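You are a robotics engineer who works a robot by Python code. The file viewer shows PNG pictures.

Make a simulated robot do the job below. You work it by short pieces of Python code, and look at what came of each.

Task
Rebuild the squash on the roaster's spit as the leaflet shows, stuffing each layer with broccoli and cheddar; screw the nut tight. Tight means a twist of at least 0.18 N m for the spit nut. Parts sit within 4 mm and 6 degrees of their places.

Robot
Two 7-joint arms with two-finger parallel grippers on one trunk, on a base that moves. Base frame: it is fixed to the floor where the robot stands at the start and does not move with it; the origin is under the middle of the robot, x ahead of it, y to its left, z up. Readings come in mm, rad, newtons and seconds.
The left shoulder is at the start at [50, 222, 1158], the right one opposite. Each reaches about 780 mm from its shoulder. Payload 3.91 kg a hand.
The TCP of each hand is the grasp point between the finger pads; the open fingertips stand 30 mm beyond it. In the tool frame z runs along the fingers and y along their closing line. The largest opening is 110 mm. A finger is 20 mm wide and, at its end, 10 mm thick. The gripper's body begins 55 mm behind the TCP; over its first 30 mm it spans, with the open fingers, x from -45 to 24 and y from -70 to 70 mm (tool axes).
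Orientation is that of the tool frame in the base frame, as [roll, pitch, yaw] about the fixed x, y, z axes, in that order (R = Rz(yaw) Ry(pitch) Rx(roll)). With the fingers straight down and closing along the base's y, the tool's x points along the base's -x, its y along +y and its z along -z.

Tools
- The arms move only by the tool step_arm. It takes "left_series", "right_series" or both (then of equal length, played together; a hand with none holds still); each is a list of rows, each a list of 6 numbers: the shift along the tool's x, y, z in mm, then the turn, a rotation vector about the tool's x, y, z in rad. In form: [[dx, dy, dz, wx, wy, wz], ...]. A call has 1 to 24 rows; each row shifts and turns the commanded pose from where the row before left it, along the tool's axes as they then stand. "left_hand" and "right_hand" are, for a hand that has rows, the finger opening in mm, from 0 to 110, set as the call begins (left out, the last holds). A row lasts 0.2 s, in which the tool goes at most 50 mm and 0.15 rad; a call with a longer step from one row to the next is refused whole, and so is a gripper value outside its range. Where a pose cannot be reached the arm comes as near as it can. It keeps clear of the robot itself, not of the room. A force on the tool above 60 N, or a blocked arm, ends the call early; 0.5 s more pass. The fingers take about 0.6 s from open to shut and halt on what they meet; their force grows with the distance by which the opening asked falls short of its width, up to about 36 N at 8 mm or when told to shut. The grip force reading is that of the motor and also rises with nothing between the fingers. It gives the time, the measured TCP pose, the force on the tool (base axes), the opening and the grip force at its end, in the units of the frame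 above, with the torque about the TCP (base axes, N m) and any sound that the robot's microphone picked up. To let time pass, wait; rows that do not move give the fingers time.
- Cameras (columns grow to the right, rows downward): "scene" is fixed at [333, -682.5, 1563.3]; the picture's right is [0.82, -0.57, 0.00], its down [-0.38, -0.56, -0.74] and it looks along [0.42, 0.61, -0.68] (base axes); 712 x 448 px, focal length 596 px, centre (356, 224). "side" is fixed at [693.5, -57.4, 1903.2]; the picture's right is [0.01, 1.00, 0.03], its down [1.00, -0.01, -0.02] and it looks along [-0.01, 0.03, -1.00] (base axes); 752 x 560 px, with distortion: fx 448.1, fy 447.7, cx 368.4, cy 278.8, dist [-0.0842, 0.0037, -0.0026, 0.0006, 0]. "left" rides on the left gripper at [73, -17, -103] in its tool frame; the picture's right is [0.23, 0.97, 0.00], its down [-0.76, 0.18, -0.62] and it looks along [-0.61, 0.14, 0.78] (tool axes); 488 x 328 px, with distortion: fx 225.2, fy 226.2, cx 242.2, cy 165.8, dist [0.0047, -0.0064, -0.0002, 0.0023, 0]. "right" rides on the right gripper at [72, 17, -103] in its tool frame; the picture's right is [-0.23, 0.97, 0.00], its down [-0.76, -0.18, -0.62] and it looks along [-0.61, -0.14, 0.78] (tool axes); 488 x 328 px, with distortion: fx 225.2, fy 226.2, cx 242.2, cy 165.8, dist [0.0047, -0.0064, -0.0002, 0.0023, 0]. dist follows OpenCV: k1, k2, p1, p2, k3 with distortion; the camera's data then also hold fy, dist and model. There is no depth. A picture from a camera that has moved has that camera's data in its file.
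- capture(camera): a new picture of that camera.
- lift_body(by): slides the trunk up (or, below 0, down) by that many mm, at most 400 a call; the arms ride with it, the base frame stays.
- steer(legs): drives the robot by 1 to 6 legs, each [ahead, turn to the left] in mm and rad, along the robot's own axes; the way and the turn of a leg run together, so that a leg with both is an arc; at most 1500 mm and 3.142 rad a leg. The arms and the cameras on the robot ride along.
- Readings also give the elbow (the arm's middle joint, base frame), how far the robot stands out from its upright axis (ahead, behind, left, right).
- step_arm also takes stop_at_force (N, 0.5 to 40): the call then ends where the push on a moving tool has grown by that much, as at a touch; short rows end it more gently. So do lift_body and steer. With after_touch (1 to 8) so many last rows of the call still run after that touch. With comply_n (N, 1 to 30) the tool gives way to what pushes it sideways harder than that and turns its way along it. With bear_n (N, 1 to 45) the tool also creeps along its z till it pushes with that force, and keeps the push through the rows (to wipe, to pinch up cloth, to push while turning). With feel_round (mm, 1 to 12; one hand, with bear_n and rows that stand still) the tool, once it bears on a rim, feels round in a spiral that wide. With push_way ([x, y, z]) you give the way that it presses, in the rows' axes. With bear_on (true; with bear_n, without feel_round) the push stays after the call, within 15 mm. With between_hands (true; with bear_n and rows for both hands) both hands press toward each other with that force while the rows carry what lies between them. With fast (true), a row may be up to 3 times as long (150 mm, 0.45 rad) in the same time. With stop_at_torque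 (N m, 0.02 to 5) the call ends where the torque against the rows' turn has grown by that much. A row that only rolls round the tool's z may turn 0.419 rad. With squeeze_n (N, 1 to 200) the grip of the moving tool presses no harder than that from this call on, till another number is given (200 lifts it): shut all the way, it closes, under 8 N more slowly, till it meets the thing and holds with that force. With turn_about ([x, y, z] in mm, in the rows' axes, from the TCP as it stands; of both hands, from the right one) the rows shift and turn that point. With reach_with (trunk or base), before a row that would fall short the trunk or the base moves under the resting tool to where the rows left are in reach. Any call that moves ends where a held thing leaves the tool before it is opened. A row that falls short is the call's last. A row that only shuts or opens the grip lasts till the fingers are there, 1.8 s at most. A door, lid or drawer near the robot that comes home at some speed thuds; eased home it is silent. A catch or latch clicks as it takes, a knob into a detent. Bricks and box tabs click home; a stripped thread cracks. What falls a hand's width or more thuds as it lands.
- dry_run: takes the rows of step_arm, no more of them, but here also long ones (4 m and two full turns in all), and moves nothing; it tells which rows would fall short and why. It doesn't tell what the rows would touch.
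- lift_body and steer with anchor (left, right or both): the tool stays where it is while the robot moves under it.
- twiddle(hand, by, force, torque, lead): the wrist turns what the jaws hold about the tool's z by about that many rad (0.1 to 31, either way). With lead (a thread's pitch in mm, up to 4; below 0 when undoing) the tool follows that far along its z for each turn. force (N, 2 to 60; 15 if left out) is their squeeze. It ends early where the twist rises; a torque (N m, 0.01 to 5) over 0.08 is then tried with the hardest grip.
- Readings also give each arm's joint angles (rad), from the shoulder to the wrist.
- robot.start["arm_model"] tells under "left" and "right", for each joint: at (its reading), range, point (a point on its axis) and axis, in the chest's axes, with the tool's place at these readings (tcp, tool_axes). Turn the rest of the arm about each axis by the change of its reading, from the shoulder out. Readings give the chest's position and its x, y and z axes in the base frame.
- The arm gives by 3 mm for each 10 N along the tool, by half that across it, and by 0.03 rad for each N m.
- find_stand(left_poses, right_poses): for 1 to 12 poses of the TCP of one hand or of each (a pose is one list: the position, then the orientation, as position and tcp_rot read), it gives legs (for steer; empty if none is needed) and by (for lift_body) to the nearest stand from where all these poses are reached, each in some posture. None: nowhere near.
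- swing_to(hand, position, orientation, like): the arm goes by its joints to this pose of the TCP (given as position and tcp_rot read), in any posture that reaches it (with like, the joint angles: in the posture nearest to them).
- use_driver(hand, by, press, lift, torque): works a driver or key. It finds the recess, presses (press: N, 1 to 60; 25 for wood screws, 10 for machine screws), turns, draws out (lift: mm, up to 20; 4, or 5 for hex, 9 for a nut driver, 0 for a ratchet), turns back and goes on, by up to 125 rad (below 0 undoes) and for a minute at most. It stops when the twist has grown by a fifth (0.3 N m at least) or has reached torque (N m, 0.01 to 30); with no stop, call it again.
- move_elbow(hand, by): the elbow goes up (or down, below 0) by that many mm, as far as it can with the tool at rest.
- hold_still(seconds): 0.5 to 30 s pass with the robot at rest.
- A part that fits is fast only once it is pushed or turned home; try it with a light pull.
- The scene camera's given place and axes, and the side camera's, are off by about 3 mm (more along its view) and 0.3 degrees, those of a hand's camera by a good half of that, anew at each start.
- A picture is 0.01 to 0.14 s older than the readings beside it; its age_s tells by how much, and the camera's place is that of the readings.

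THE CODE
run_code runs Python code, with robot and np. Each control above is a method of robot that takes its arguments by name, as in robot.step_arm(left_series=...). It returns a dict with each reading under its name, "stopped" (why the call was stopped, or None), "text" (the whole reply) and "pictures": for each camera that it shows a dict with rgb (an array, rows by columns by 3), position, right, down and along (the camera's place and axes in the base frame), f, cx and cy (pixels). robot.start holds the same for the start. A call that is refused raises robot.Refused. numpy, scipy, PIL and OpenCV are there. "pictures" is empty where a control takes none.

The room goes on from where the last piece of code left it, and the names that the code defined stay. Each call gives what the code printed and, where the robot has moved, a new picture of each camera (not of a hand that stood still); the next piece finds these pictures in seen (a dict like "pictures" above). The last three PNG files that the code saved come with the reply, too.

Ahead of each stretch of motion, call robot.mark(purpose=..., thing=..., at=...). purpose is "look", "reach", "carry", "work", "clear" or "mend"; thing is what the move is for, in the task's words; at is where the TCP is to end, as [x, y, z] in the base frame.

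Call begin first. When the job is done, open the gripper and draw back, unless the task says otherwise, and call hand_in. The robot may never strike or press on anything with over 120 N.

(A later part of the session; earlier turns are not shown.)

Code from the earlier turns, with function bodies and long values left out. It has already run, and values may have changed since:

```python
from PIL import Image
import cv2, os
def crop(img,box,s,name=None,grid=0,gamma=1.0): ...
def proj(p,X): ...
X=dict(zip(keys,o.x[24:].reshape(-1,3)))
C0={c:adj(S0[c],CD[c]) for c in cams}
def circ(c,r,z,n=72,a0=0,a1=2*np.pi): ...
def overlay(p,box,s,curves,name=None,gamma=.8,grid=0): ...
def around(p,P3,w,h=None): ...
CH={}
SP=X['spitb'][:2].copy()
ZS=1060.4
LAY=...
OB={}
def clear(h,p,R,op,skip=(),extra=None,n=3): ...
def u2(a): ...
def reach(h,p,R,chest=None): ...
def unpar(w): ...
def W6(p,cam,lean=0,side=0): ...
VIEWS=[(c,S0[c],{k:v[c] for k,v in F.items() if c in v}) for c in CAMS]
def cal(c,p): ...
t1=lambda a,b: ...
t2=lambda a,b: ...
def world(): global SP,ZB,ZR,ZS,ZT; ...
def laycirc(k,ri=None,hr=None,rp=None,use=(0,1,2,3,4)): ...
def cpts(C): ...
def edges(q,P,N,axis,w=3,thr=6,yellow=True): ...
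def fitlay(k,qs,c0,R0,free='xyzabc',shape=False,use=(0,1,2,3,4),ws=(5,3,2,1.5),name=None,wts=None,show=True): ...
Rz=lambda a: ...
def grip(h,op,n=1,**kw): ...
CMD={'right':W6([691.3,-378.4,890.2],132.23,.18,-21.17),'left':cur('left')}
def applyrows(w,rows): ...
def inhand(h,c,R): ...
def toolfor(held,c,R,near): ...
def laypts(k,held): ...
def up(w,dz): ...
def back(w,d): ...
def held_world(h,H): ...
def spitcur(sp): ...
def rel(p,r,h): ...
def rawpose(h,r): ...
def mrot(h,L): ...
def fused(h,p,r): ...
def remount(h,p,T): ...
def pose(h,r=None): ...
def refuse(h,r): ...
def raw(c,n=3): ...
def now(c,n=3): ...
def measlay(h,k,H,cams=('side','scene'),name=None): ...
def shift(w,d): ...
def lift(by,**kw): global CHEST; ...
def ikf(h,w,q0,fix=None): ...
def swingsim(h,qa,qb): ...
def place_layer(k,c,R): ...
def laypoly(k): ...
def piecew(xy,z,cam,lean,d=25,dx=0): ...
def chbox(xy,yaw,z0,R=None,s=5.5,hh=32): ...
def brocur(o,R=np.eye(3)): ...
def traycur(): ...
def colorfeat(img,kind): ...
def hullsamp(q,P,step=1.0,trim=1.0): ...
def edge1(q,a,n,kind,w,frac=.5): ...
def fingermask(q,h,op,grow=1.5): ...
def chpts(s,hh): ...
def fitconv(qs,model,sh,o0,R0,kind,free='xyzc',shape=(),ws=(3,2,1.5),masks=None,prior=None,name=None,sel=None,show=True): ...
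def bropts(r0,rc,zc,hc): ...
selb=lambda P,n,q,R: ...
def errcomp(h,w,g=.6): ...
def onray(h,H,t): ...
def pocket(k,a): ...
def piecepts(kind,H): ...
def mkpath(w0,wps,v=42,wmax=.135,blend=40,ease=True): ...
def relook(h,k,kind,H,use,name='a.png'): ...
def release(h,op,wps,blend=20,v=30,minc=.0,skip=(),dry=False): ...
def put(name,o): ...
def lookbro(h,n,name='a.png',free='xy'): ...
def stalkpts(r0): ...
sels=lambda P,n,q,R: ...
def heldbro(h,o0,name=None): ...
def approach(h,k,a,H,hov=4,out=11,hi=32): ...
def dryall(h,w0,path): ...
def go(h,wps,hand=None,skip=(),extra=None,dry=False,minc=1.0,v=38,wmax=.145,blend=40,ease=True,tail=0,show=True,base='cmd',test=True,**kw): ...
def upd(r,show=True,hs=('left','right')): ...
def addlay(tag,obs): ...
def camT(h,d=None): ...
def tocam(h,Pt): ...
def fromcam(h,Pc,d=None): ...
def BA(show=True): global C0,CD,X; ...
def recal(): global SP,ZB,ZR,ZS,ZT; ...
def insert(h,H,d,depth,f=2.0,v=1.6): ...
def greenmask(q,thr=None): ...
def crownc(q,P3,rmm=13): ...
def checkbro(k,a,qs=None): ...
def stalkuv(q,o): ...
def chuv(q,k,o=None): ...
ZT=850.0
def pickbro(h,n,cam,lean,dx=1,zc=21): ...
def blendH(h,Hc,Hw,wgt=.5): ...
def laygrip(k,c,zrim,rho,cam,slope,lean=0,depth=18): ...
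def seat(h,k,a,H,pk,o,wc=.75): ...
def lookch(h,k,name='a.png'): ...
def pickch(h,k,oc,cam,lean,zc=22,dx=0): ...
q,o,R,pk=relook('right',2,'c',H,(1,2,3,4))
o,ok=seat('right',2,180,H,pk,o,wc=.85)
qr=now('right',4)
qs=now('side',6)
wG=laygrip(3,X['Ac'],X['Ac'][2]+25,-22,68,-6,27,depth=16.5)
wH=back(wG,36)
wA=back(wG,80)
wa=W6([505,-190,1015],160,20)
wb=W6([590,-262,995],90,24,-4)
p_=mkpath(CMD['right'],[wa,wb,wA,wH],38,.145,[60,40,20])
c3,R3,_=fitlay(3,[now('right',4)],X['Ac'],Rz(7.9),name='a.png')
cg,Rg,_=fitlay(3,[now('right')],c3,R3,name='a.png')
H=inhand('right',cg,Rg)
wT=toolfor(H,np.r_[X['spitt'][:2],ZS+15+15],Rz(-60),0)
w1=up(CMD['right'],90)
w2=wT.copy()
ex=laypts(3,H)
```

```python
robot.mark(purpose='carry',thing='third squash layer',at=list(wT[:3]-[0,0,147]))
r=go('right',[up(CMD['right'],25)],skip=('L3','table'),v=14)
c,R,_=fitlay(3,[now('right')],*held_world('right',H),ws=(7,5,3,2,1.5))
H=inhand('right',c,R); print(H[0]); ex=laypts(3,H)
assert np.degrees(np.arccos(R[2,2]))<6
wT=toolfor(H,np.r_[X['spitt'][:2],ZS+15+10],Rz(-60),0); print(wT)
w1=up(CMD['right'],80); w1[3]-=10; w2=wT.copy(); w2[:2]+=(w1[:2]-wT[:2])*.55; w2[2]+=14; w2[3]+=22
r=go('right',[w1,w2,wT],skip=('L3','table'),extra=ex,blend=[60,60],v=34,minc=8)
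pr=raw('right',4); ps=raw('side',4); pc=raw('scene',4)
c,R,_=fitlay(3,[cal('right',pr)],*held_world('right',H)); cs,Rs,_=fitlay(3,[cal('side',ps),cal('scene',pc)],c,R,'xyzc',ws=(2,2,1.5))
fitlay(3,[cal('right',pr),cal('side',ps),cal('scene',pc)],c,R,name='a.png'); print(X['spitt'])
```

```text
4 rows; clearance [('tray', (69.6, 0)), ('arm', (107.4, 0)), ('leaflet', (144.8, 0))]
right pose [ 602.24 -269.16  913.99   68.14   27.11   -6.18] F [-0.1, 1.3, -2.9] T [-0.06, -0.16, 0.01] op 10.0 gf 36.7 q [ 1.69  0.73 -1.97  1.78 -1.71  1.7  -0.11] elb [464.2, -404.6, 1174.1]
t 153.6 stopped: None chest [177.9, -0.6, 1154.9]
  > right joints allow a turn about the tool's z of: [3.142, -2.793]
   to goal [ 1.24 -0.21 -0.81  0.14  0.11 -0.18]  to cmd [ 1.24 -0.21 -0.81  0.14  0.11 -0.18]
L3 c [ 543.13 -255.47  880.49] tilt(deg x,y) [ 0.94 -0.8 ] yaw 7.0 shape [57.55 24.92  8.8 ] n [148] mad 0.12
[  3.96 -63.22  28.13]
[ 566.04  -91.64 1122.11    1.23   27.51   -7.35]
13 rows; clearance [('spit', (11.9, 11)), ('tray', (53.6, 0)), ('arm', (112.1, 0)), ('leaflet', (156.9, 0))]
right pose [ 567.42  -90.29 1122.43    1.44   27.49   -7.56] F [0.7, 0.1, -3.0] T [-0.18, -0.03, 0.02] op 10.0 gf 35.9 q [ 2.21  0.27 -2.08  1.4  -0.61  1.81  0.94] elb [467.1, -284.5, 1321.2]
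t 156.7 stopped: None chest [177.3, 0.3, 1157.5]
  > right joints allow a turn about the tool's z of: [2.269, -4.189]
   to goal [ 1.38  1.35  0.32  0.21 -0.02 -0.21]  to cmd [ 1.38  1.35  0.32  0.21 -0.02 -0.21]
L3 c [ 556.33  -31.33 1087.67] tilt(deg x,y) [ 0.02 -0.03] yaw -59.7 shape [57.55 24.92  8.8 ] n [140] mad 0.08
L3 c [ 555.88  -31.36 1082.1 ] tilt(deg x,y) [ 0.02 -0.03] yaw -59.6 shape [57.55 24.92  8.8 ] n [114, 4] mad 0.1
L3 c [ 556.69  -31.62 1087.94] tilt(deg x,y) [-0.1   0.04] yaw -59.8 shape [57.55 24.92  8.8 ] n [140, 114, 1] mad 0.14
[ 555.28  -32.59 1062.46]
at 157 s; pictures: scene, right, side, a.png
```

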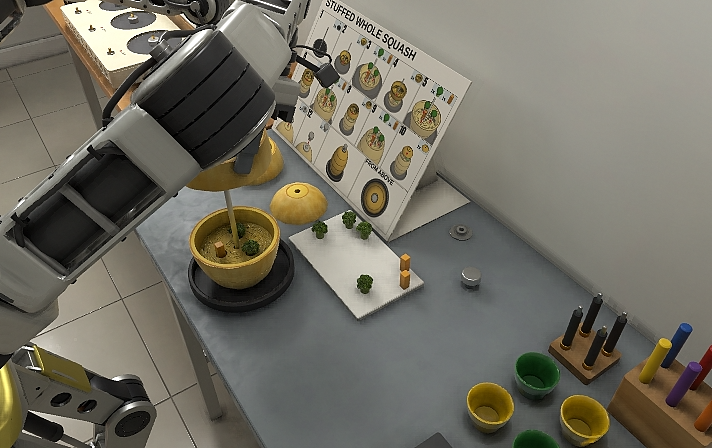

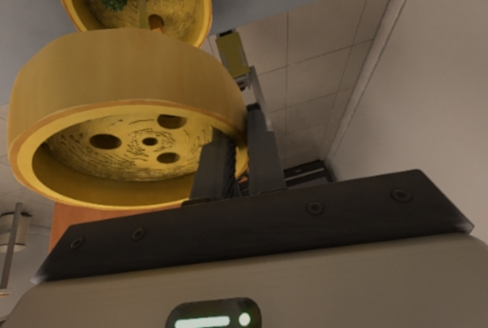

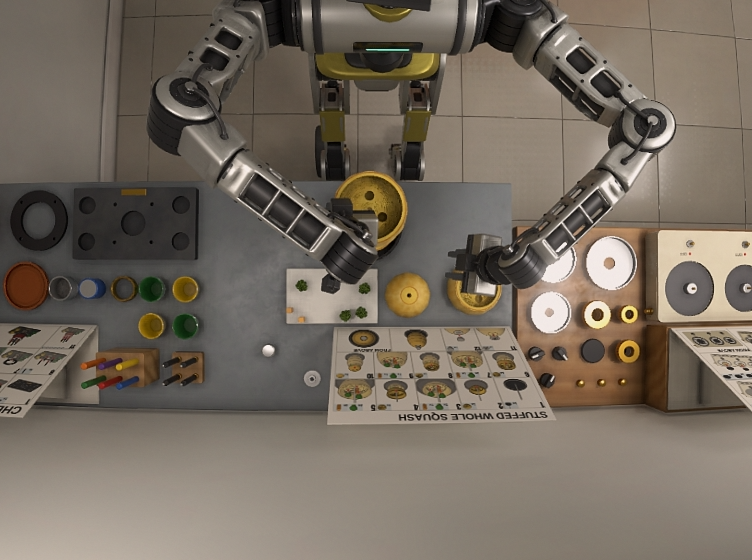

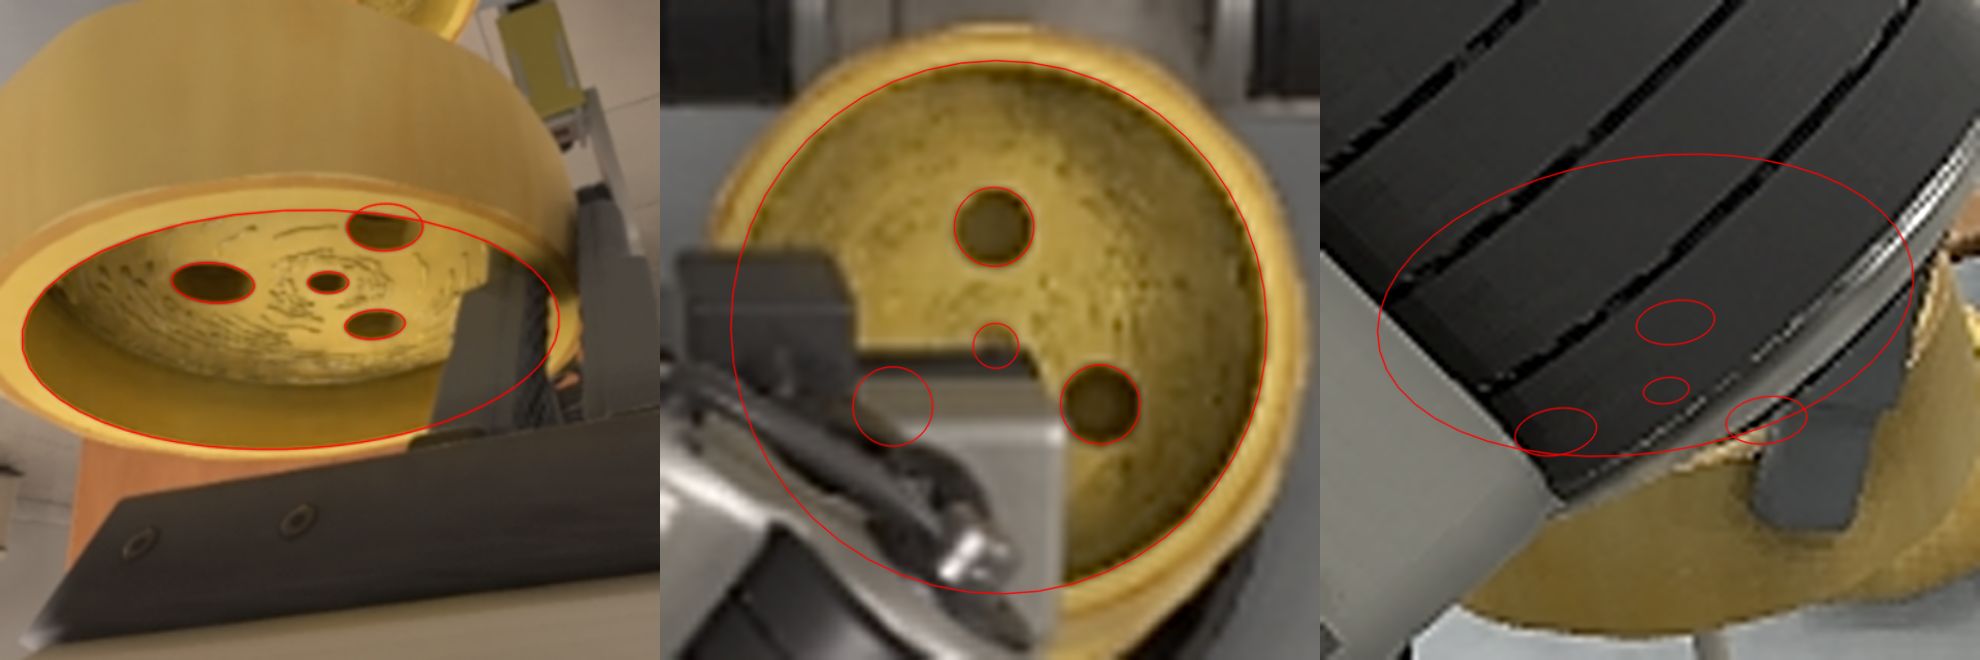

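```python
SPT=np.array([555.1,-32.5])
cs,_,_=fitlay(3,[cal('side',ps)],c,R,'xy',ws=(2,1.5))
H=inhand('right',(c+cs)/2,R); ex=laypts(3,H)
wF=toolfor(H,np.r_[SPT,945.5],Rz(-60),0); print(wF,clear('right',*unpar(wF),22,('L3',)))
d=SPT-((c+cs)/2)[:2]
r=go('right',[shift(CMD['right'],[d[0],d[1],ZS+15+3.2-c[2]])],skip=('L3','table'),v=4,tail=1)
c,R,cs=measlay('right',3,H,cams=('side',))
d=SPT-((c+cs)/2)[:2]; print(d)
assert np.linalg.norm(d)<2
w1=shift(CMD['right'],[d[0],d[1],-1]); w2=up(w1,-22)
r=go('right',[w1,w2],skip=('L3','table'),v=2.2,blend=.5,stop_at_force=2.5)
c,R,cs=measlay('right',3,H,cams=('side',),name='a.png')
```

```text
L3 c [ 556.96  -31.75 1087.67] tilt(deg x,y) [ 0.02 -0.03] yaw -59.7 shape [57.55 24.92  8.8 ] n [114] mad 0.13
[565.61 -91.28 980.29   1.18  27.48  -7.59] [('spit', 9.6), ('L2', 19.1), ('b5p', 26.8)]
4 rows; clearance [('spit', (55.1, 2)), ('arm', (170.8, 2)), ('leaflet', (230.4, 2)), ('tray', (250.4, 2))]
right pose [ 566.67  -91.11 1115.93    1.43   27.39   -7.58] F [0.7, 0.3, -2.6] T [-0.18, 0.0, -0.01] op 10.0 gf 35.9 q [ 2.2   0.28 -2.09  1.42 -0.62  1.79  0.94] elb [466.7, -284.6, 1320.4]
t 157.5 stopped: None chest [177.3, 0.4, 1157.5]
  > right joints allow a turn about the tool's z of: [2.269, -4.189]
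   to goal [ 2.18  1.5   0.84  0.2  -0.12 -0.23]  to cmd [ 2.18  1.5   0.84  0.2  -0.12 -0.23]
L3 c [ 555.64  -32.16 1081.17] tilt(deg x,y) [-0.09 -0.03] yaw -59.7 shape [57.55 24.92  8.8 ] n [140] mad 0.09
L3 c [ 556.29  -33.65 1081.17] tilt(deg x,y) [-0.09 -0.03] yaw -59.5 shape [57.55 24.92  8.8 ] n [112] mad 0.12
[-0.87  0.41]
11 rows; clearance [('spit', (41.5, 10)), ('arm', (154.5, 10)), ('leaflet', (219.7, 10)), ('tray', (229.6, 10))]
right pose [ 564.98  -91.51 1092.93    1.35   27.5    -7.59] F [0.5, -0.6, -3.5] T [-0.17, -0.01, -0.02] op 10.0 gf 36.3 q [ 2.16  0.28 -2.1   1.46 -0.65  1.74  0.95] elb [475.9, -289.2, 1313.3]
t 160.4 stopped: stopped in row 11 (right hand): the force on the tool changed by as much as was asked; the commanded pose now lies on the row's line, as far along as the tool got chest [177.2, 0.5, 1157.5]
  > right joints allow a turn about the tool's z of: [2.269, -4.189]
  > stopped in row 11 (right hand): the force on the tool changed by as much as was asked; the commanded pose now lies on the row's line, as far along as the tool got
STOPPED stopped in row 11 (right hand): the force on the tool changed by as much as was asked; the commanded pose now lies on the row's line, as far along as the tool got
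   to goal [ 1.34  0.68  0.84  0.11 -0.01 -0.24]  to cmd [0. 0. 0. 0. 0. 0.]
L3 c [ 554.06  -32.6  1058.35] tilt(deg x,y) [ 0.01 -0.09] yaw -59.9 shape [57.55 24.92  8.8 ] n [134] mad 0.1
L3 c [ 554.13  -32.55 1058.35] tilt(deg x,y) [ 0.01 -0.09] yaw -59.5 shape [57.55 24.92  8.8 ] n [114] mad 0.12
at 160 s; pictures: scene, right, side, a.png
```

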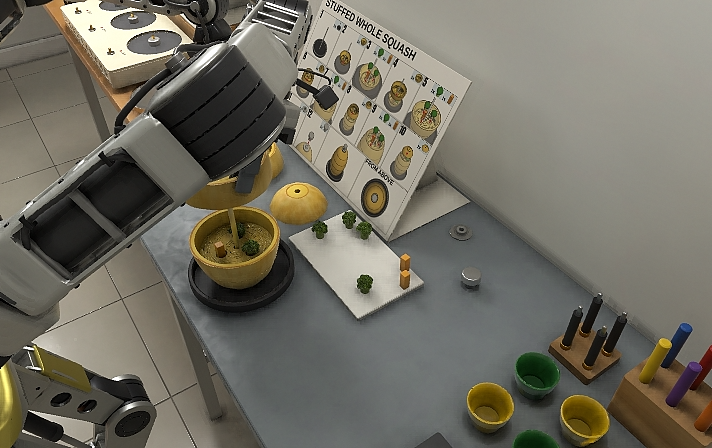

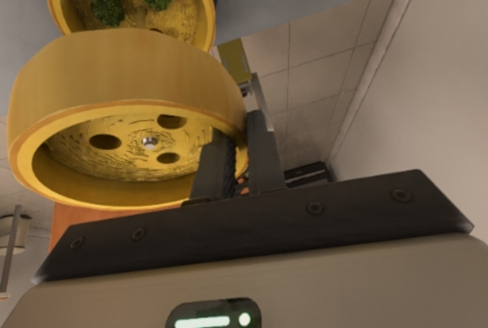

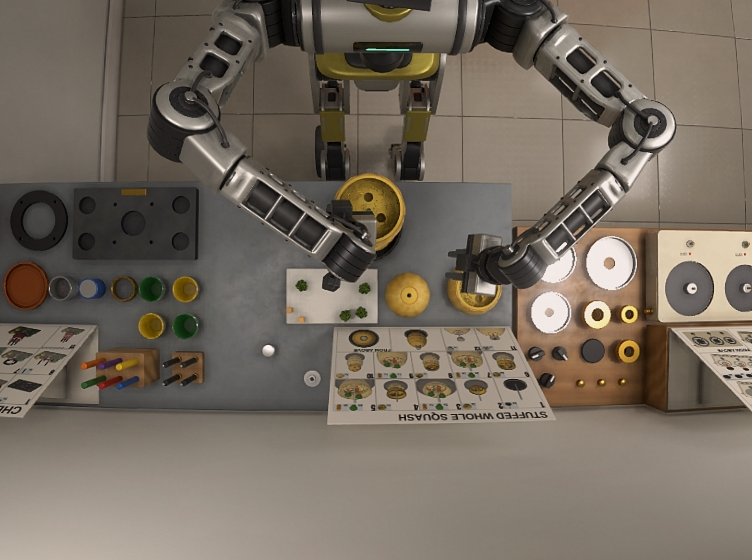

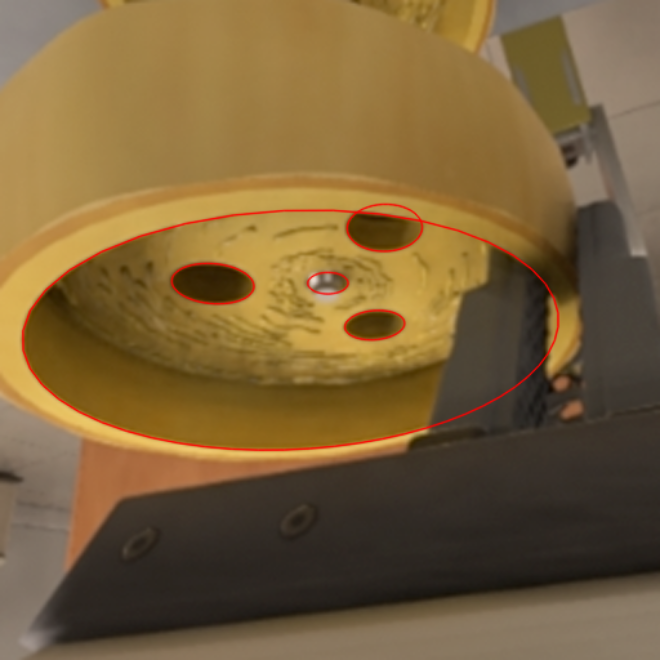

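```python
w1=shift(CMD['right'],[.5,0,-4]); w2=shift(CMD['right'],[.5,0,-106])
r=go('right',[w1,w2],skip=('L3','table'),v=8,blend=1,comply_n=2)
c,R,cs=measlay('right',3,H,cams=('side',))
d=SPT-(.5*c+.5*cs)[:2]
w2=shift(CMD['right'],[*np.clip(d*.6,-1,1),-11])
r=go('right',[w2],skip=('L3','table'),v=1.5,ease=False,stop_at_force=3.5)
c,R,cs=measlay('right',3,H,cams=('side',))
```

```text
15 rows; clearance [('spit', (9.3, 11)), ('L2', (24.8, 14)), ('b5p', (36.3, 14)), ('arm', (80.8, 14)), ('tray', (139.3, 14))]
right pose [564.34 -90.21 987.51   1.41  27.46  -7.55] F [0.1, -0.6, -3.0] T [-0.19, -0.06, -0.05] op 10.0 gf 36.2 q [ 1.98  0.27 -2.17  1.52 -0.78  1.53  0.96] elb [498.4, -285.8, 1263.2]
t 163.8 stopped: None chest [177.2, 0.4, 1157.5]
  > right joints allow a turn about the tool's z of: [2.269, -4.189]
   to goal [-1.14  1.31  0.57  0.06 -0.03  0.04]  to cmd [-1.14  1.31  0.57  0.06 -0.03  0.04]
L3 c [553.37 -31.32 953.05] tilt(deg x,y) [ 0.01 -0.16] yaw -59.7 shape [57.55 24.92  8.8 ] n [136] mad 0.1
L3 c [554.45 -32.06 953.05] tilt(deg x,y) [ 0.01 -0.16] yaw -59.7 shape [57.55 24.92  8.8 ] n [114] mad 0.13
8 rows; clearance [('spit', (9.4, 0)), ('L2', (13.8, 7)), ('b5p', (27.9, 7)), ('arm', (74.6, 7)), ('tray', (130.8, 7))]
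right pose [564.53 -89.02 984.94   1.33  27.49  -7.54] F [-0.4, -1.0, -3.1] T [-0.21, -0.04, -0.02] op 10.0 gf 35.5 q [ 1.98  0.27 -2.17  1.52 -0.78  1.53  0.96] elb [499.9, -286.7, 1265.0]
t 164.8 stopped: stopped in row 3 (right hand): the force on the tool changed by as much as was asked; the commanded pose now lies on the row's line, as far along as the tool got chest [177.2, 0.4, 1157.5]
  > right joints allow a turn about the tool's z of: [2.269, -4.189]
  > stopped in row 3 (right hand): the force on the tool changed by as much as was asked; the commanded pose now lies on the row's line, as far along as the tool got
STOPPED stopped in row 3 (right hand): the force on the tool changed by as much as was asked; the commanded pose now lies on the row's line, as far along as the tool got
   to goal [-1.66  2.97  9.   -0.01 -0.    0.05]  to cmd [0. 0. 0. 0. 0. 0.]
L3 c [553.65 -30.13 950.55] tilt(deg x,y) [ 0.03 -0.19] yaw -59.8 shape [57.55 24.92  8.8 ] n [137] mad 0.1
L3 c [554.66 -31.88 950.55] tilt(deg x,y) [ 0.03 -0.19] yaw -59.6 shape [57.55 24.92  8.8 ] n [111] mad 0.14
at 165 s; pictures: scene, right, side
```

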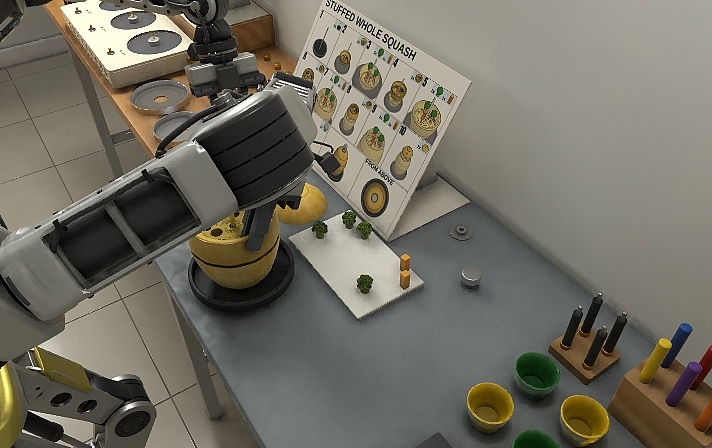

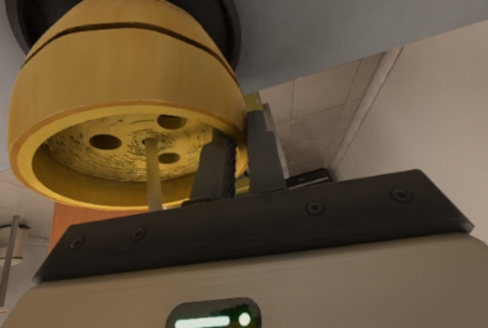

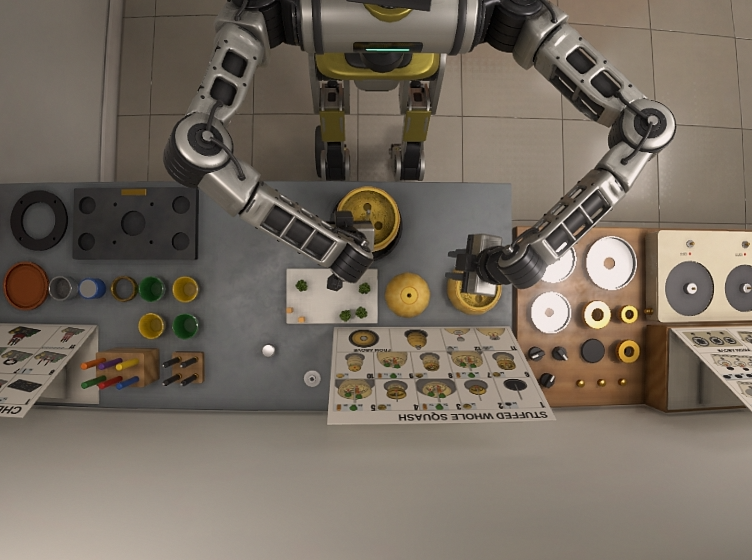

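```python
w1=shift(CMD['right'],[.4,-.8,-.8]); w2=shift(CMD['right'],[.4,-.8,-8.5])
r=go('right',[w1,w2],skip=('L3','table'),v=1.3,ease=False,blend=.3,stop_at_force=5)
c,R,cs=measlay('right',3,H,cams=('side',))
crop(now('right')['rgb'],(0,0,280,140),4,'a.png',gamma=.8)
```

```text
7 rows; clearance [('spit', (8.6, 0)), ('L2', (14.7, 6)), ('b5p', (27.1, 6)), ('arm', (73.4, 6)), ('tray', (132.1, 6))]
right pose [565.36 -91.24 980.11   1.37  27.51  -7.51] F [0.6, 0.2, -2.0] T [-0.16, -0.07, -0.04] op 10.0 gf 36.1 q [ 1.97  0.27 -2.17  1.52 -0.79  1.52  0.96] elb [501.4, -286.6, 1260.2]
t 166.8 stopped: stopped in row 7 (right hand): the force on the tool changed by as much as was asked; the commanded pose now lies on the row's line, as far along as the tool got chest [177.2, 0.5, 1157.5]
  > right joints allow a turn about the tool's z of: [2.269, -4.189]
  > stopped in row 7 (right hand): the force on the tool changed by as much as was asked; the commanded pose now lies on the row's line, as far along as the tool got
STOPPED stopped in row 7 (right hand): the force on the tool changed by as much as was asked; the commanded pose now lies on the row's line, as far along as the tool got
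   to goal [ 0.44 -1.42  3.67  0.03  0.02  0.03]  to cmd [0. 0. 0. 0. 0. 0.]
L3 c [554.39 -32.29 945.8 ] tilt(deg x,y) [ 0.05 -0.27] yaw -59.8 shape [57.55 24.92  8.8 ] n [139] mad 0.09
L3 c [554.45 -32.62 945.8 ] tilt(deg x,y) [ 0.05 -0.27] yaw -59.6 shape [57.55 24.92  8.8 ] n [115] mad 0.1
at 167 s; pictures: scene, right, side, a.png
```

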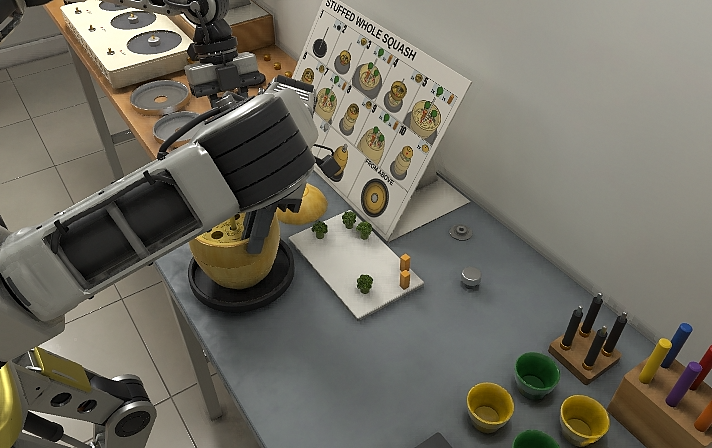

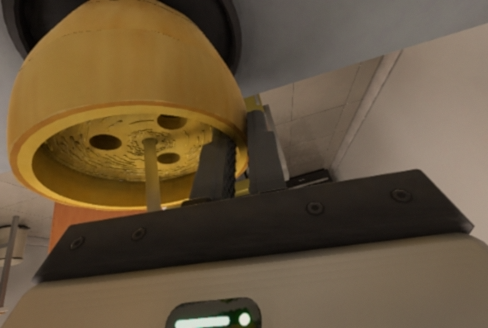

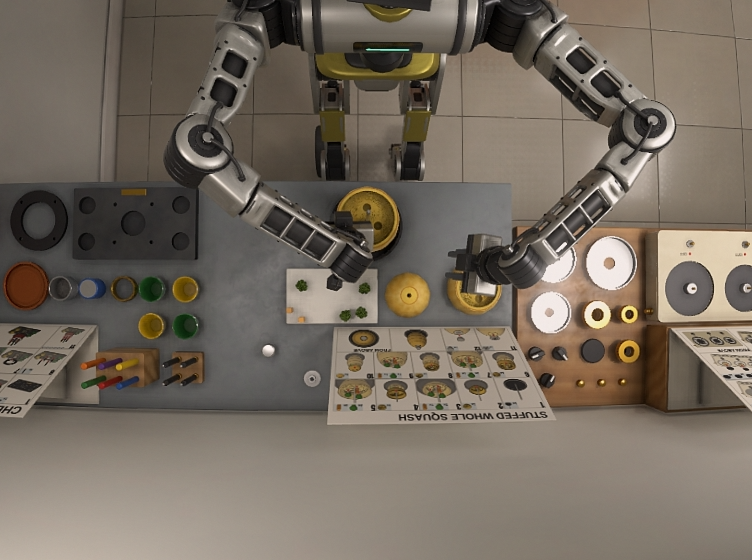

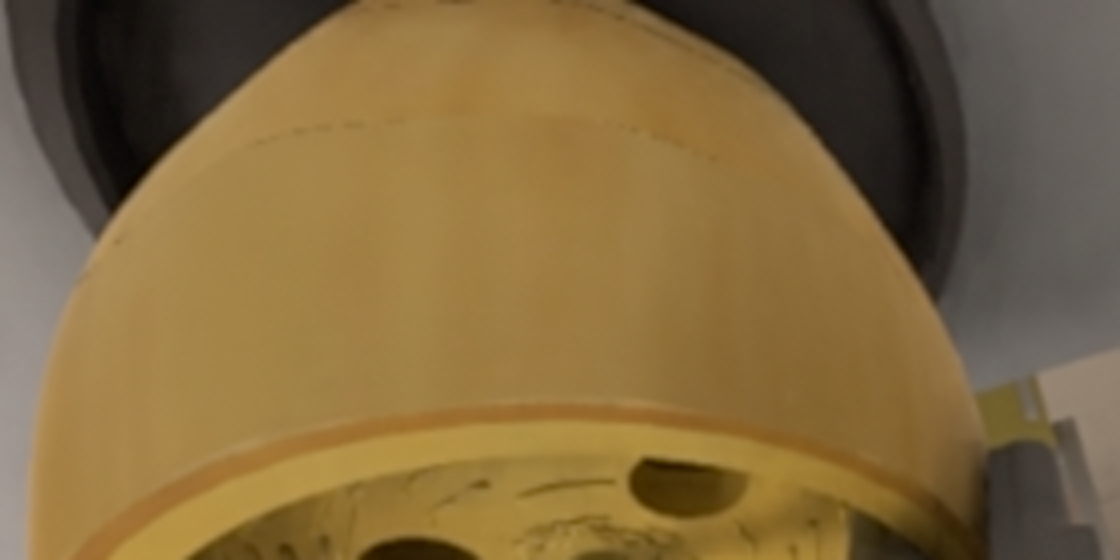

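```python
place_layer(3,.5*c+.5*cs,Rz(60.3))
w1=back(CMD['right'],40)
robot.mark(purpose='clear',thing='third squash layer',at=list(w1[:3]))
r=release('right',22,[w1],minc=0)
# ribs of the skin, from the first overhead picture
def ribs(q,c,r,z):
    P=circ(c,r,z,120); N=circ((0,0),1,0,120); a=proj(q,P); n=proj(q,P+N)-a; sc=np.linalg.norm(n,axis=1); n/=sc[:,None]
    e,ok=edge1(q,a,n,'c',2); d=((e-a)*n).sum(1)/sc; t=np.linspace(0,2*np.pi,120,endpoint=False); out=[]
    for m in range(6,15):
        A=np.c_[np.ones(120),np.cos(t),np.sin(t),np.cos(2*t),np.sin(2*t),np.cos(m*t),np.sin(m*t)][ok]; x=np.linalg.lstsq(A,d[ok],rcond=None)[0]
        out.append((round(np.hypot(*x[5:]),2),m,round(np.degrees(np.arctan2(x[6],x[5]))/m%(360/m),1),round(x[0]+r,1)))
    return sorted(out)[::-1][:2]
print('L1',ribs(C0['side'],X['L1c'],61,880),63.0); print('L2',ribs(C0['side'],X['Bc'],69.3,878),81.7); print('L3',ribs(C0['side'],X['Ac'],68.5,852),7.9); print('L4',ribs(C0['side'],X['L4c'],65.5,841),14.4); print('lid',ribs(C0['side'],X['lidc'],53.5,841))
print('lid',ribs(cal('left',VIEWS[5][1]),X['lidc'],53.5,841))
for n in ('b3','b8'):
    for a in (-85,-75,-60,-30):
        w=piecew(OB[n][0][:2],ZT+21,a,20,dx=1); print(n,a,clear('right',*unpar(w),35,(n,'tray','table'),n=2),round(reach('right',*unpar(w))))
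        w=piecew(OB[n][0][:2],ZT+21,a,0,dx=1); print('  upright',clear('right',*unpar(w),35,(n,'tray','table'),n=2),round(reach('right',*unpar(w))))
```

```text
release clearance [('L3', (5.3, 0)), ('spit', (13.5, 0)), ('L2', (27.2, 0)), ('b5p', (33.5, 0)), ('arm', (83.5, 0))]
right pose [ 582.81  -86.14 1015.39    1.32   27.53   -7.31] F [0.1, 0.6, 0.0] T [0.01, 0.04, 0.0] op 21.9 gf 0.1 q [ 2.    0.25 -2.13  1.41 -0.75  1.62  0.92] elb [497.8, -277.7, 1269.3]
t 168.3 stopped: None chest [177.0, 0.4, 1157.5]
  > right joints allow a turn about the tool's z of: [2.269, -4.189]
L1 [(np.float64(0.71), 12, np.float64(3.0), np.float64(60.5)), (np.float64(0.12), 7, np.float64(49.2), np.float64(60.5))] 63.0
L2 [(np.float64(0.87), 12, np.float64(23.7), np.float64(68.7)), (np.float64(0.27), 10, np.float64(20.8), np.float64(68.7))] 81.7
L3 [(np.float64(0.49), 7, np.float64(17.9), np.float64(68.2)), (np.float64(0.44), 12, np.float64(5.1), np.float64(68.2))] 7.9
L4 [(np.float64(0.53), 12, np.float64(12.9), np.float64(65.2)), (np.float64(0.22), 14, np.float64(24.6), np.float64(65.2))] 14.4
lid [(np.float64(0.46), 12, np.float64(2.5), np.float64(53.0)), (np.float64(0.11), 14, np.float64(24.6), np.float64(53.0))]
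lid [(np.float64(0.56), 12, np.float64(4.2), np.float64(53.1)), (np.float64(0.45), 6, np.float64(23.1), np.float64(53.1))]
b3 -85 [('leaflet', 8.5), ('b2', 15.8)] 554
  upright [('leaflet', 9.7), ('b2', 16.7)] 560
b3 -75 [('leaflet', 8.2), ('b2', 15.3)] 566
  upright [('leaflet', 9.1), ('b2', 16.2)] 560
b3 -60 [('leaflet', 8.3), ('b2', 9.9)] 585
  upright [('leaflet', 9.6), ('b2', 10.9)] 559
b3 -30 [('b2', -1.7), ('leaflet', 10.7)] 615
  upright [('b2', -0.7), ('leaflet', 15.6)] 559
b8 -85 [('c3', 21.6), ('c4', 38.2)] 481
  upright [('c3', 26.0), ('c4', 38.5)] 474
b8 -75 [('c3', 24.3), ('c4', 36.1)] 493
  upright [('c3', 29.8), ('c4', 37.7)] 474
b8 -60 [('c3', 30.8), ('c4', 35.8)] 510
  upright [('c3', 37.3), ('c4', 39.7)] 473
b8 -30 [('c3', 42.4), ('c4', 46.4)] 536
  upright [('leaflet', 93.9)] 473
at 168 s; pictures: scene, right, side
```

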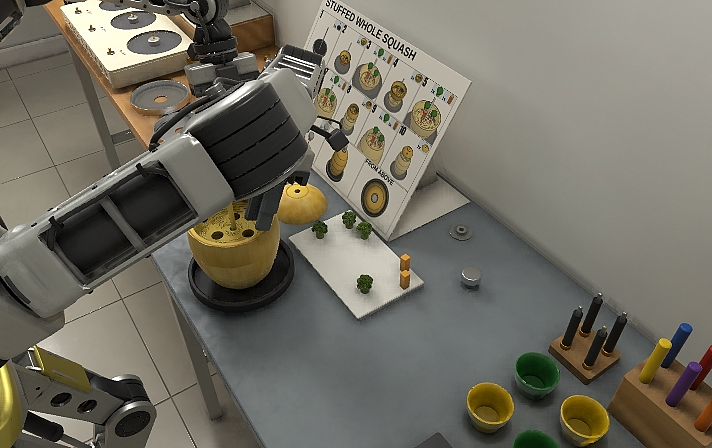

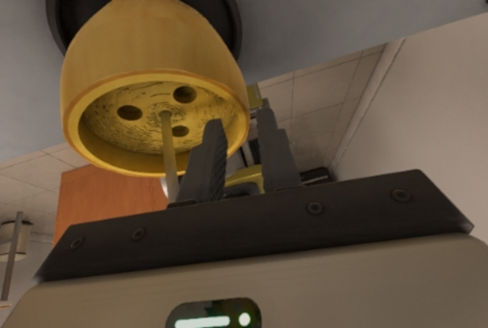

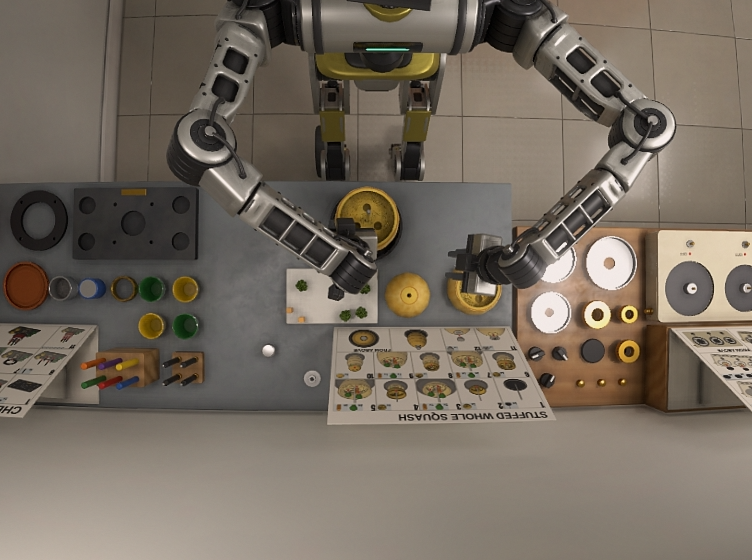

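```python
wG=piecew(OB['b8'][0][:2],ZT+21,-55,20,dx=1); wH=up(wG,22); w3=up(wG,62); w2=W6([650,-140,1025],-20,24,-3)
robot.mark(purpose='reach',thing='broccoli',at=list(wG[:3]))
r=go('right',[w2,w3,wH],hand=35,blend=[45,25],minc=6)
Hc,Hw=pickbro('right','b8',-55,20)
```

```text
11 rows; clearance [('L3', (12.5, 0)), ('b8', (12.5, 10)), ('spit', (33.3, 0)), ('tray', (35.2, 10)), ('c3', (41.0, 10))]
right pose [ 696.75 -188.07  915.73  -54.8    20.19    0.02] F [-0.4, -0.1, -0.3] T [-0.02, 0.02, 0.0] op 34.9 gf 0.1 q [ 1.74  0.53 -2.14  1.15 -0.85  1.25  1.34] elb [489.0, -355.9, 1194.2]
t 170.9 stopped: None chest [177.8, -0.0, 1159.1]
  > right joints allow a turn about the tool's z of: [1.745, -4.363]
   to goal [-1.47  0.42 -1.14  0.2   0.19  0.02]  to cmd [-1.47  0.42 -1.14  0.2   0.19  0.02]
b o [ 692.2  -181.77  850.09] tilt [0. 0.] yaw 0.0 shape [ 7.  13.3 20.   9. ] n [38] mad 0.22
  vs model [-1.65  0.48  0.  ]
4 rows; clearance [('tray', (13.9, 3)), ('table', (23.3, 3)), ('c3', (33.6, 3)), ('c4', (36.6, 3)), ('arm', (212.6, 3))]
right pose [ 699.01 -188.98  895.44  -54.9    20.21   -0.02] F [0.0, 0.2, 0.5] T [0.0, -0.01, -0.01] op 34.9 gf 0.0 q [ 1.7   0.52 -2.15  1.13 -0.86  1.23  1.32] elb [494.8, -355.4, 1184.5]
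t 172.2 stopped: None chest [177.7, 0.1, 1159.1]
  > right joints allow a turn about the tool's z of: [1.745, -4.363]
   to goal [ 0.74 -0.48 -0.12  0.1   0.21 -0.02]  to cmd [ 0.74 -0.48 -0.12  0.1   0.21 -0.02]
b o [ 693.88 -182.27  850.09] tilt [0. 0.] yaw 0.0 shape [7.] n [22] mad 0.1
right pose [ 699.13 -188.87  895.24  -54.91   20.21    0.02] F [0.4, 0.4, 1.2] T [-0.03, 0.03, 0.0] op 26.5 gf 8.9 q [ 1.69  0.52 -2.15  1.13 -0.86  1.23  1.32] elb [495.3, -356.3, 1179.0]
t 173.1 stopped: None chest [177.8, -0.0, 1159.1]
  > right joints allow a turn about the tool's z of: [1.745, -4.363]
b o [ 692.73 -182.32  850.09] tilt [0. 0.] yaw 0.0 shape [ 7.  13.3 20.   9. ] n [31] mad 0.45
b o [ 693.1  -182.59  850.09] tilt [0. 0.] yaw 0.0 shape [7.] n [21] mad 0.06
in hand by camera [ 7.53  1.34 45.35] by world [ 7.67  0.53 45.3 ]
at 173 s; pictures: scene, right, side, a.png
```

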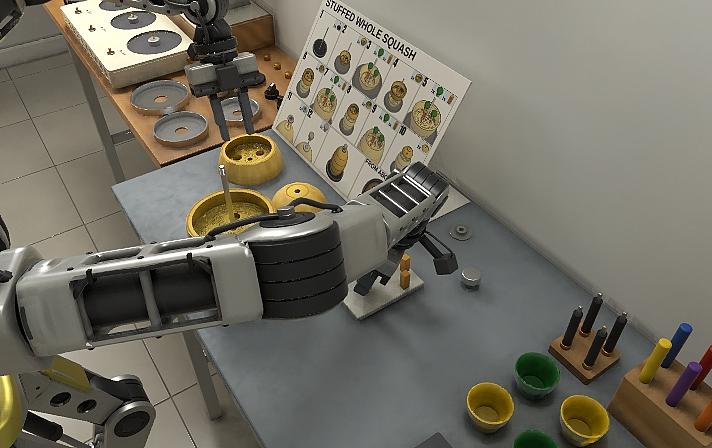

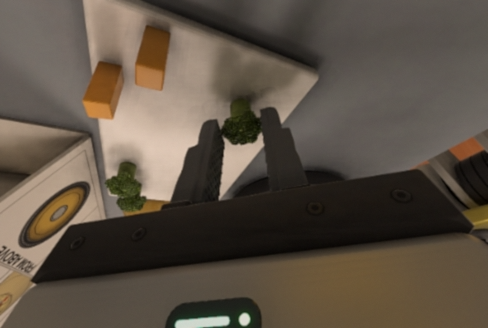

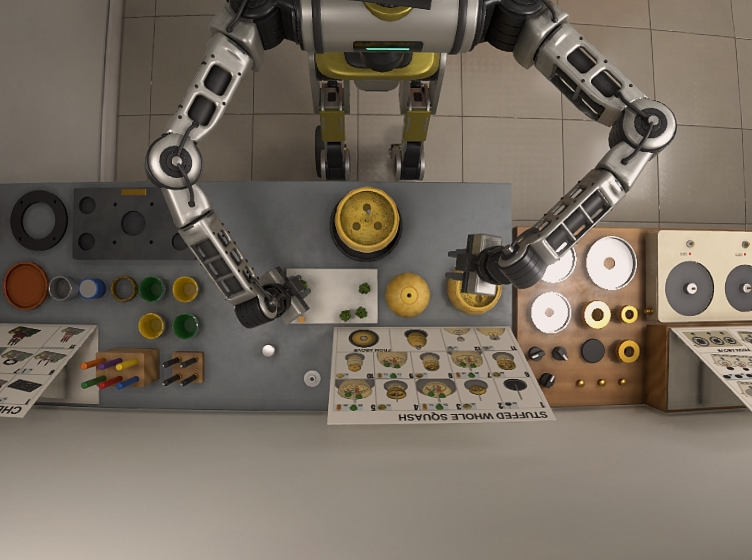

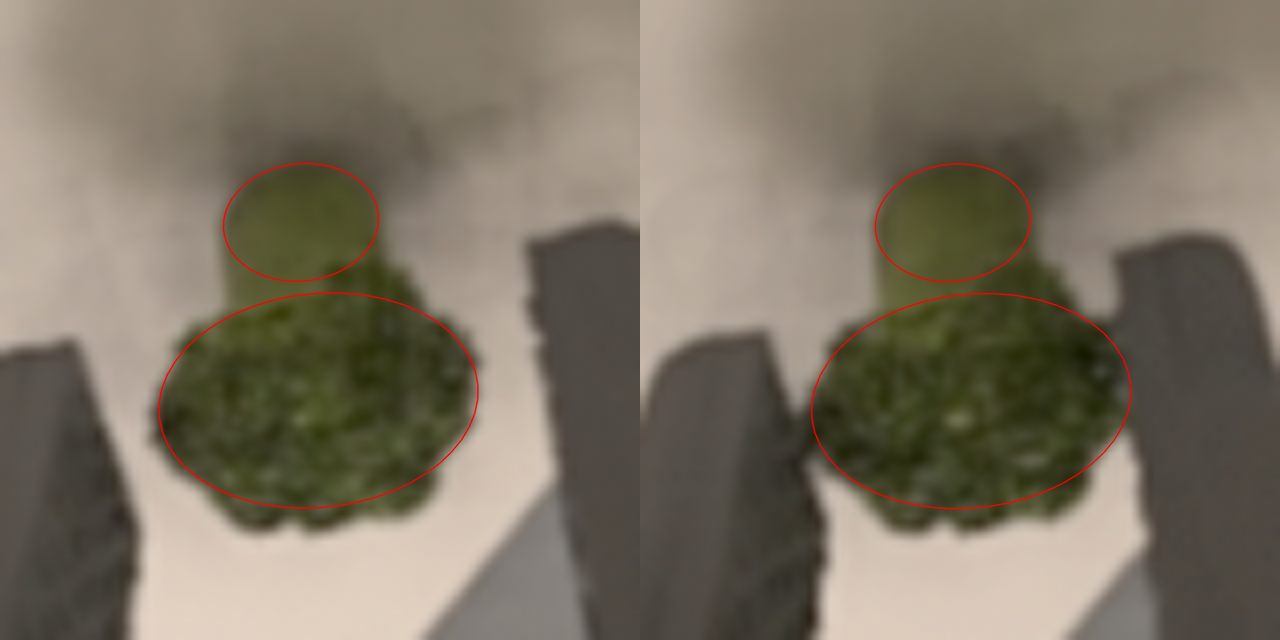

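```python
cs,Rs,_=fitlay(3,[now('side',6)],*LAY[3]['pose'],'xyc',use=(1,2,3,4)); place_layer(3,(cs+LAY[3]['pose'][0])/2,Rs)
H=blendH('right',Hc,Hw); ex=piecepts('b',H)
wP,w3=approach('right',3,-60,H,hi=34)
w1=up(CMD['right'],125); w1[:2]+=[-14,14]; w2=shift(w3,u2(-60)*40+[8,2,10])
robot.mark(purpose='carry',thing='broccoli',at=list(wP[:3]-[0,0,14]))
r=go('right',[w1,w2,w3,wP],extra=ex,blend=[60,30,15],skip=('tray',),v=36,minc=3)
q,o,R,pk=relook('right',3,'b',H,(1,2,3,4)); print(pocket(3,-60))
```

```text
L3 c [554.44 -32.62 945.8 ] tilt(deg x,y) [0. 0.] yaw 60.6 shape [57.55 24.92  8.8 ] n [159] mad 0.12
12 rows; clearance [('L3', (4.0, 11)), ('spit', (7.9, 11)), ('table', (21.5, 0)), ('b5p', (25.8, 11)), ('L2', (33.2, 11))]
right pose [572.06 -61.93 994.22 -59.3   20.35   0.01] F [-1.3, 0.4, 0.3] T [0.05, 0.03, -0.01] op 26.5 gf 9.2 q [ 2.05  0.51 -2.13  1.81 -0.86  1.02  1.99] elb [470.5, -352.3, 1267.8]
t 176.0 stopped: None chest [176.7, -1.0, 1158.3]
  > right joints allow a turn about the tool's z of: [1.396, -5.236]
   to goal [-1.36  0.06 -0.66  0.07  0.14 -0.01]  to cmd [-1.36  0.06 -0.66  0.07  0.14 -0.01]
L3 c [552.59 -32.18 944.84] tilt(deg x,y) [0. 0.] yaw 60.9 shape [57.55 24.92  8.8 ] n [86] mad 0.11
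piece [566.5  -55.19 949.17] tilt [ 0.08 -0.12] pocket [566.18 -54.92 944.84] pocket-piece [-0.32  0.27 -4.32]
(array([567.93, -55.34, 945.8 ]), np.float64(-59.36918658954262))
at 176 s; pictures: scene, right, side, a.png
```

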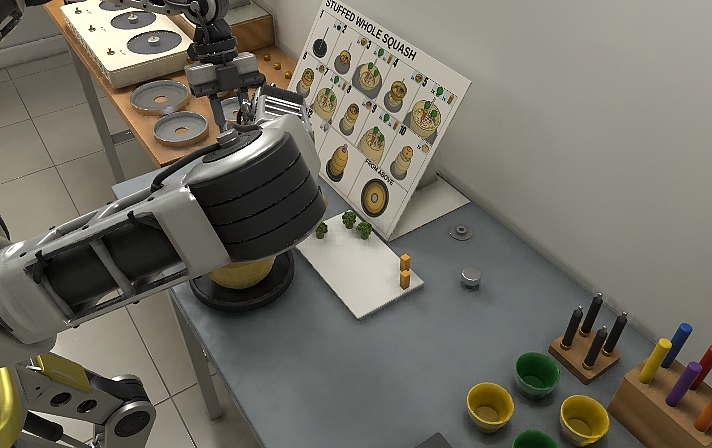

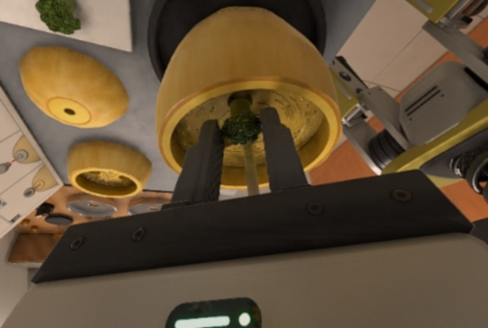

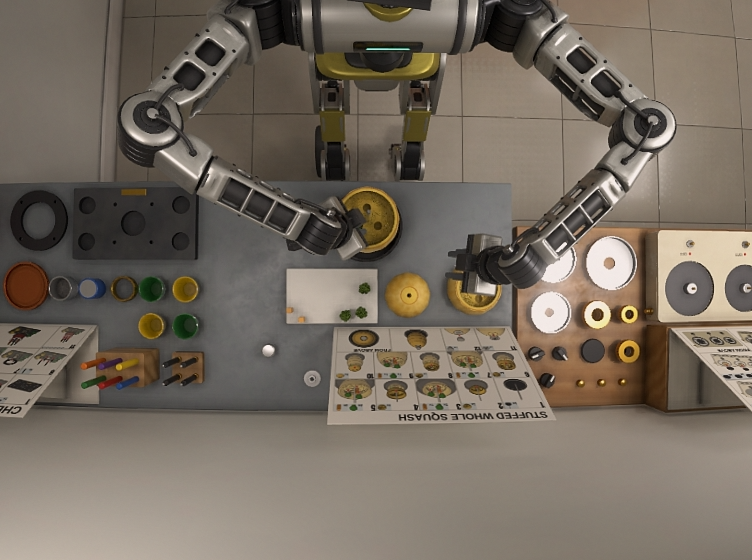

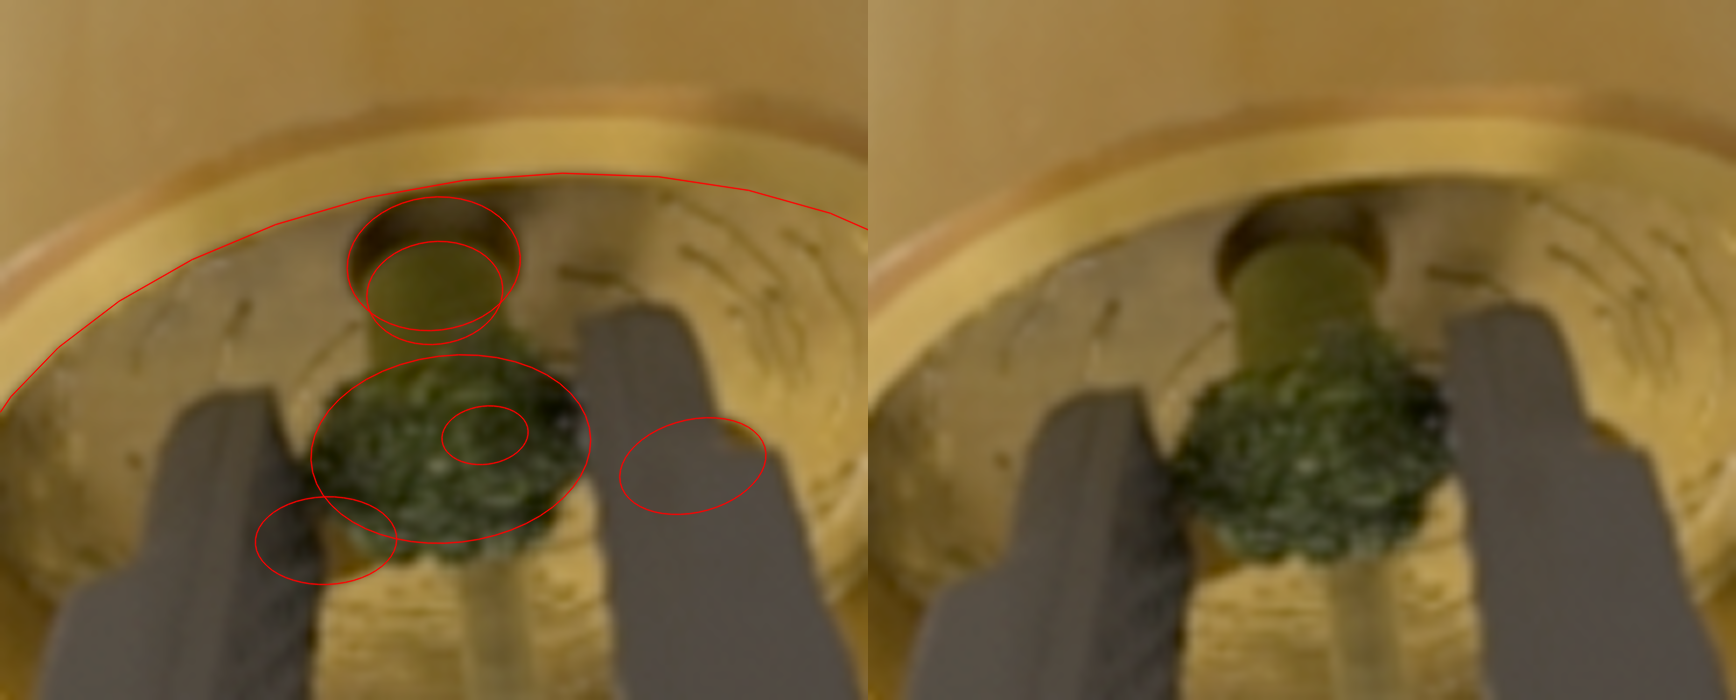

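```python
o,ok=seat('right',3,-60,H,pk,o,wc=.85)
assert ok
put('b8',o)
w1=back(CMD['right'],48)
robot.mark(purpose='clear',thing='broccoli',at=list(w1[:3]))
r=release('right',33,[w1],minc=-.5)
for k in (3,4):
    n='c%d'%k; print(n,OB[n][0],X['ch%d'%k],CH[k][1])
    for j in (0,1,2):
        w=piecew(OB[n][0][:2],ZT+22,CH[k][1]+90*j,20); print('  ',round(w[3]),clear('right',*unpar(w),21,(n,'tray','table'),n=2),round(reach('right',*unpar(w))))
```

```text
correction [-0.06  0.21 -4.32]
right pose [572.53 -61.74 980.18 -59.26  20.36   0.  ] F [0.0, 0.2, 0.4] T [-0.03, 0.0, -0.03] op 26.5 gf 8.9 q [ 2.02  0.5  -2.15  1.81 -0.89  0.99  1.99] elb [474.5, -350.0, 1266.4]
t 178.9 stopped: stopped in row 11 (right hand): the force on the tool changed by as much as was asked; the commanded pose now lies on the row's line, as far along as the tool got chest [176.7, -1.0, 1158.3]
  > right joints allow a turn about the tool's z of: [1.396, -5.236]
  > stopped in row 11 (right hand): the force on the tool changed by as much as was asked; the commanded pose now lies on the row's line, as far along as the tool got
piece [566.96 -55.   935.12] depth 9.7 off [ 0.78 -0.08]
release clearance [('b8p', (2.1, 0)), ('L3', (6.1, 0)), ('spit', (10.7, 0)), ('L2', (29.8, 0)), ('arm', (93.1, 0))]
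right pose [ 581.98  -75.77 1026.19  -59.27   20.32   -0.03] F [0.5, 0.7, 0.4] T [0.0, -0.03, -0.03] op 32.6 gf 0.0 q [ 2.09  0.55 -2.1   1.78 -0.82  1.12  1.95] elb [463.1, -361.2, 1283.2]
t 180.7 stopped: None chest [176.8, -0.9, 1158.3]
  > right joints allow a turn about the tool's z of: [1.396, -5.236]
c3 [ 750.65 -210.9   850.15] [ 750.39 -210.05  880.54] -0.9914542950228377
   -1 [('c4', 2.9), ('leaflet', 59.3)] 603
   89 [('c4', 6.4), ('leaflet', 49.2)] 538
   179 [('c4', 5.0), ('leaflet', 88.0)] 458
c4 [ 772.19 -183.28  850.14] [ 772.29 -183.    880.7 ] 7.969035968671331
   8 [('c3', 7.1), ('leaflet', 29.9)] 625
   98 [('c3', 6.6), ('leaflet', 26.9)] 553
   188 [('c3', 4.2), ('leaflet', 54.8)] 480
at 181 s; pictures: scene, right, side
```

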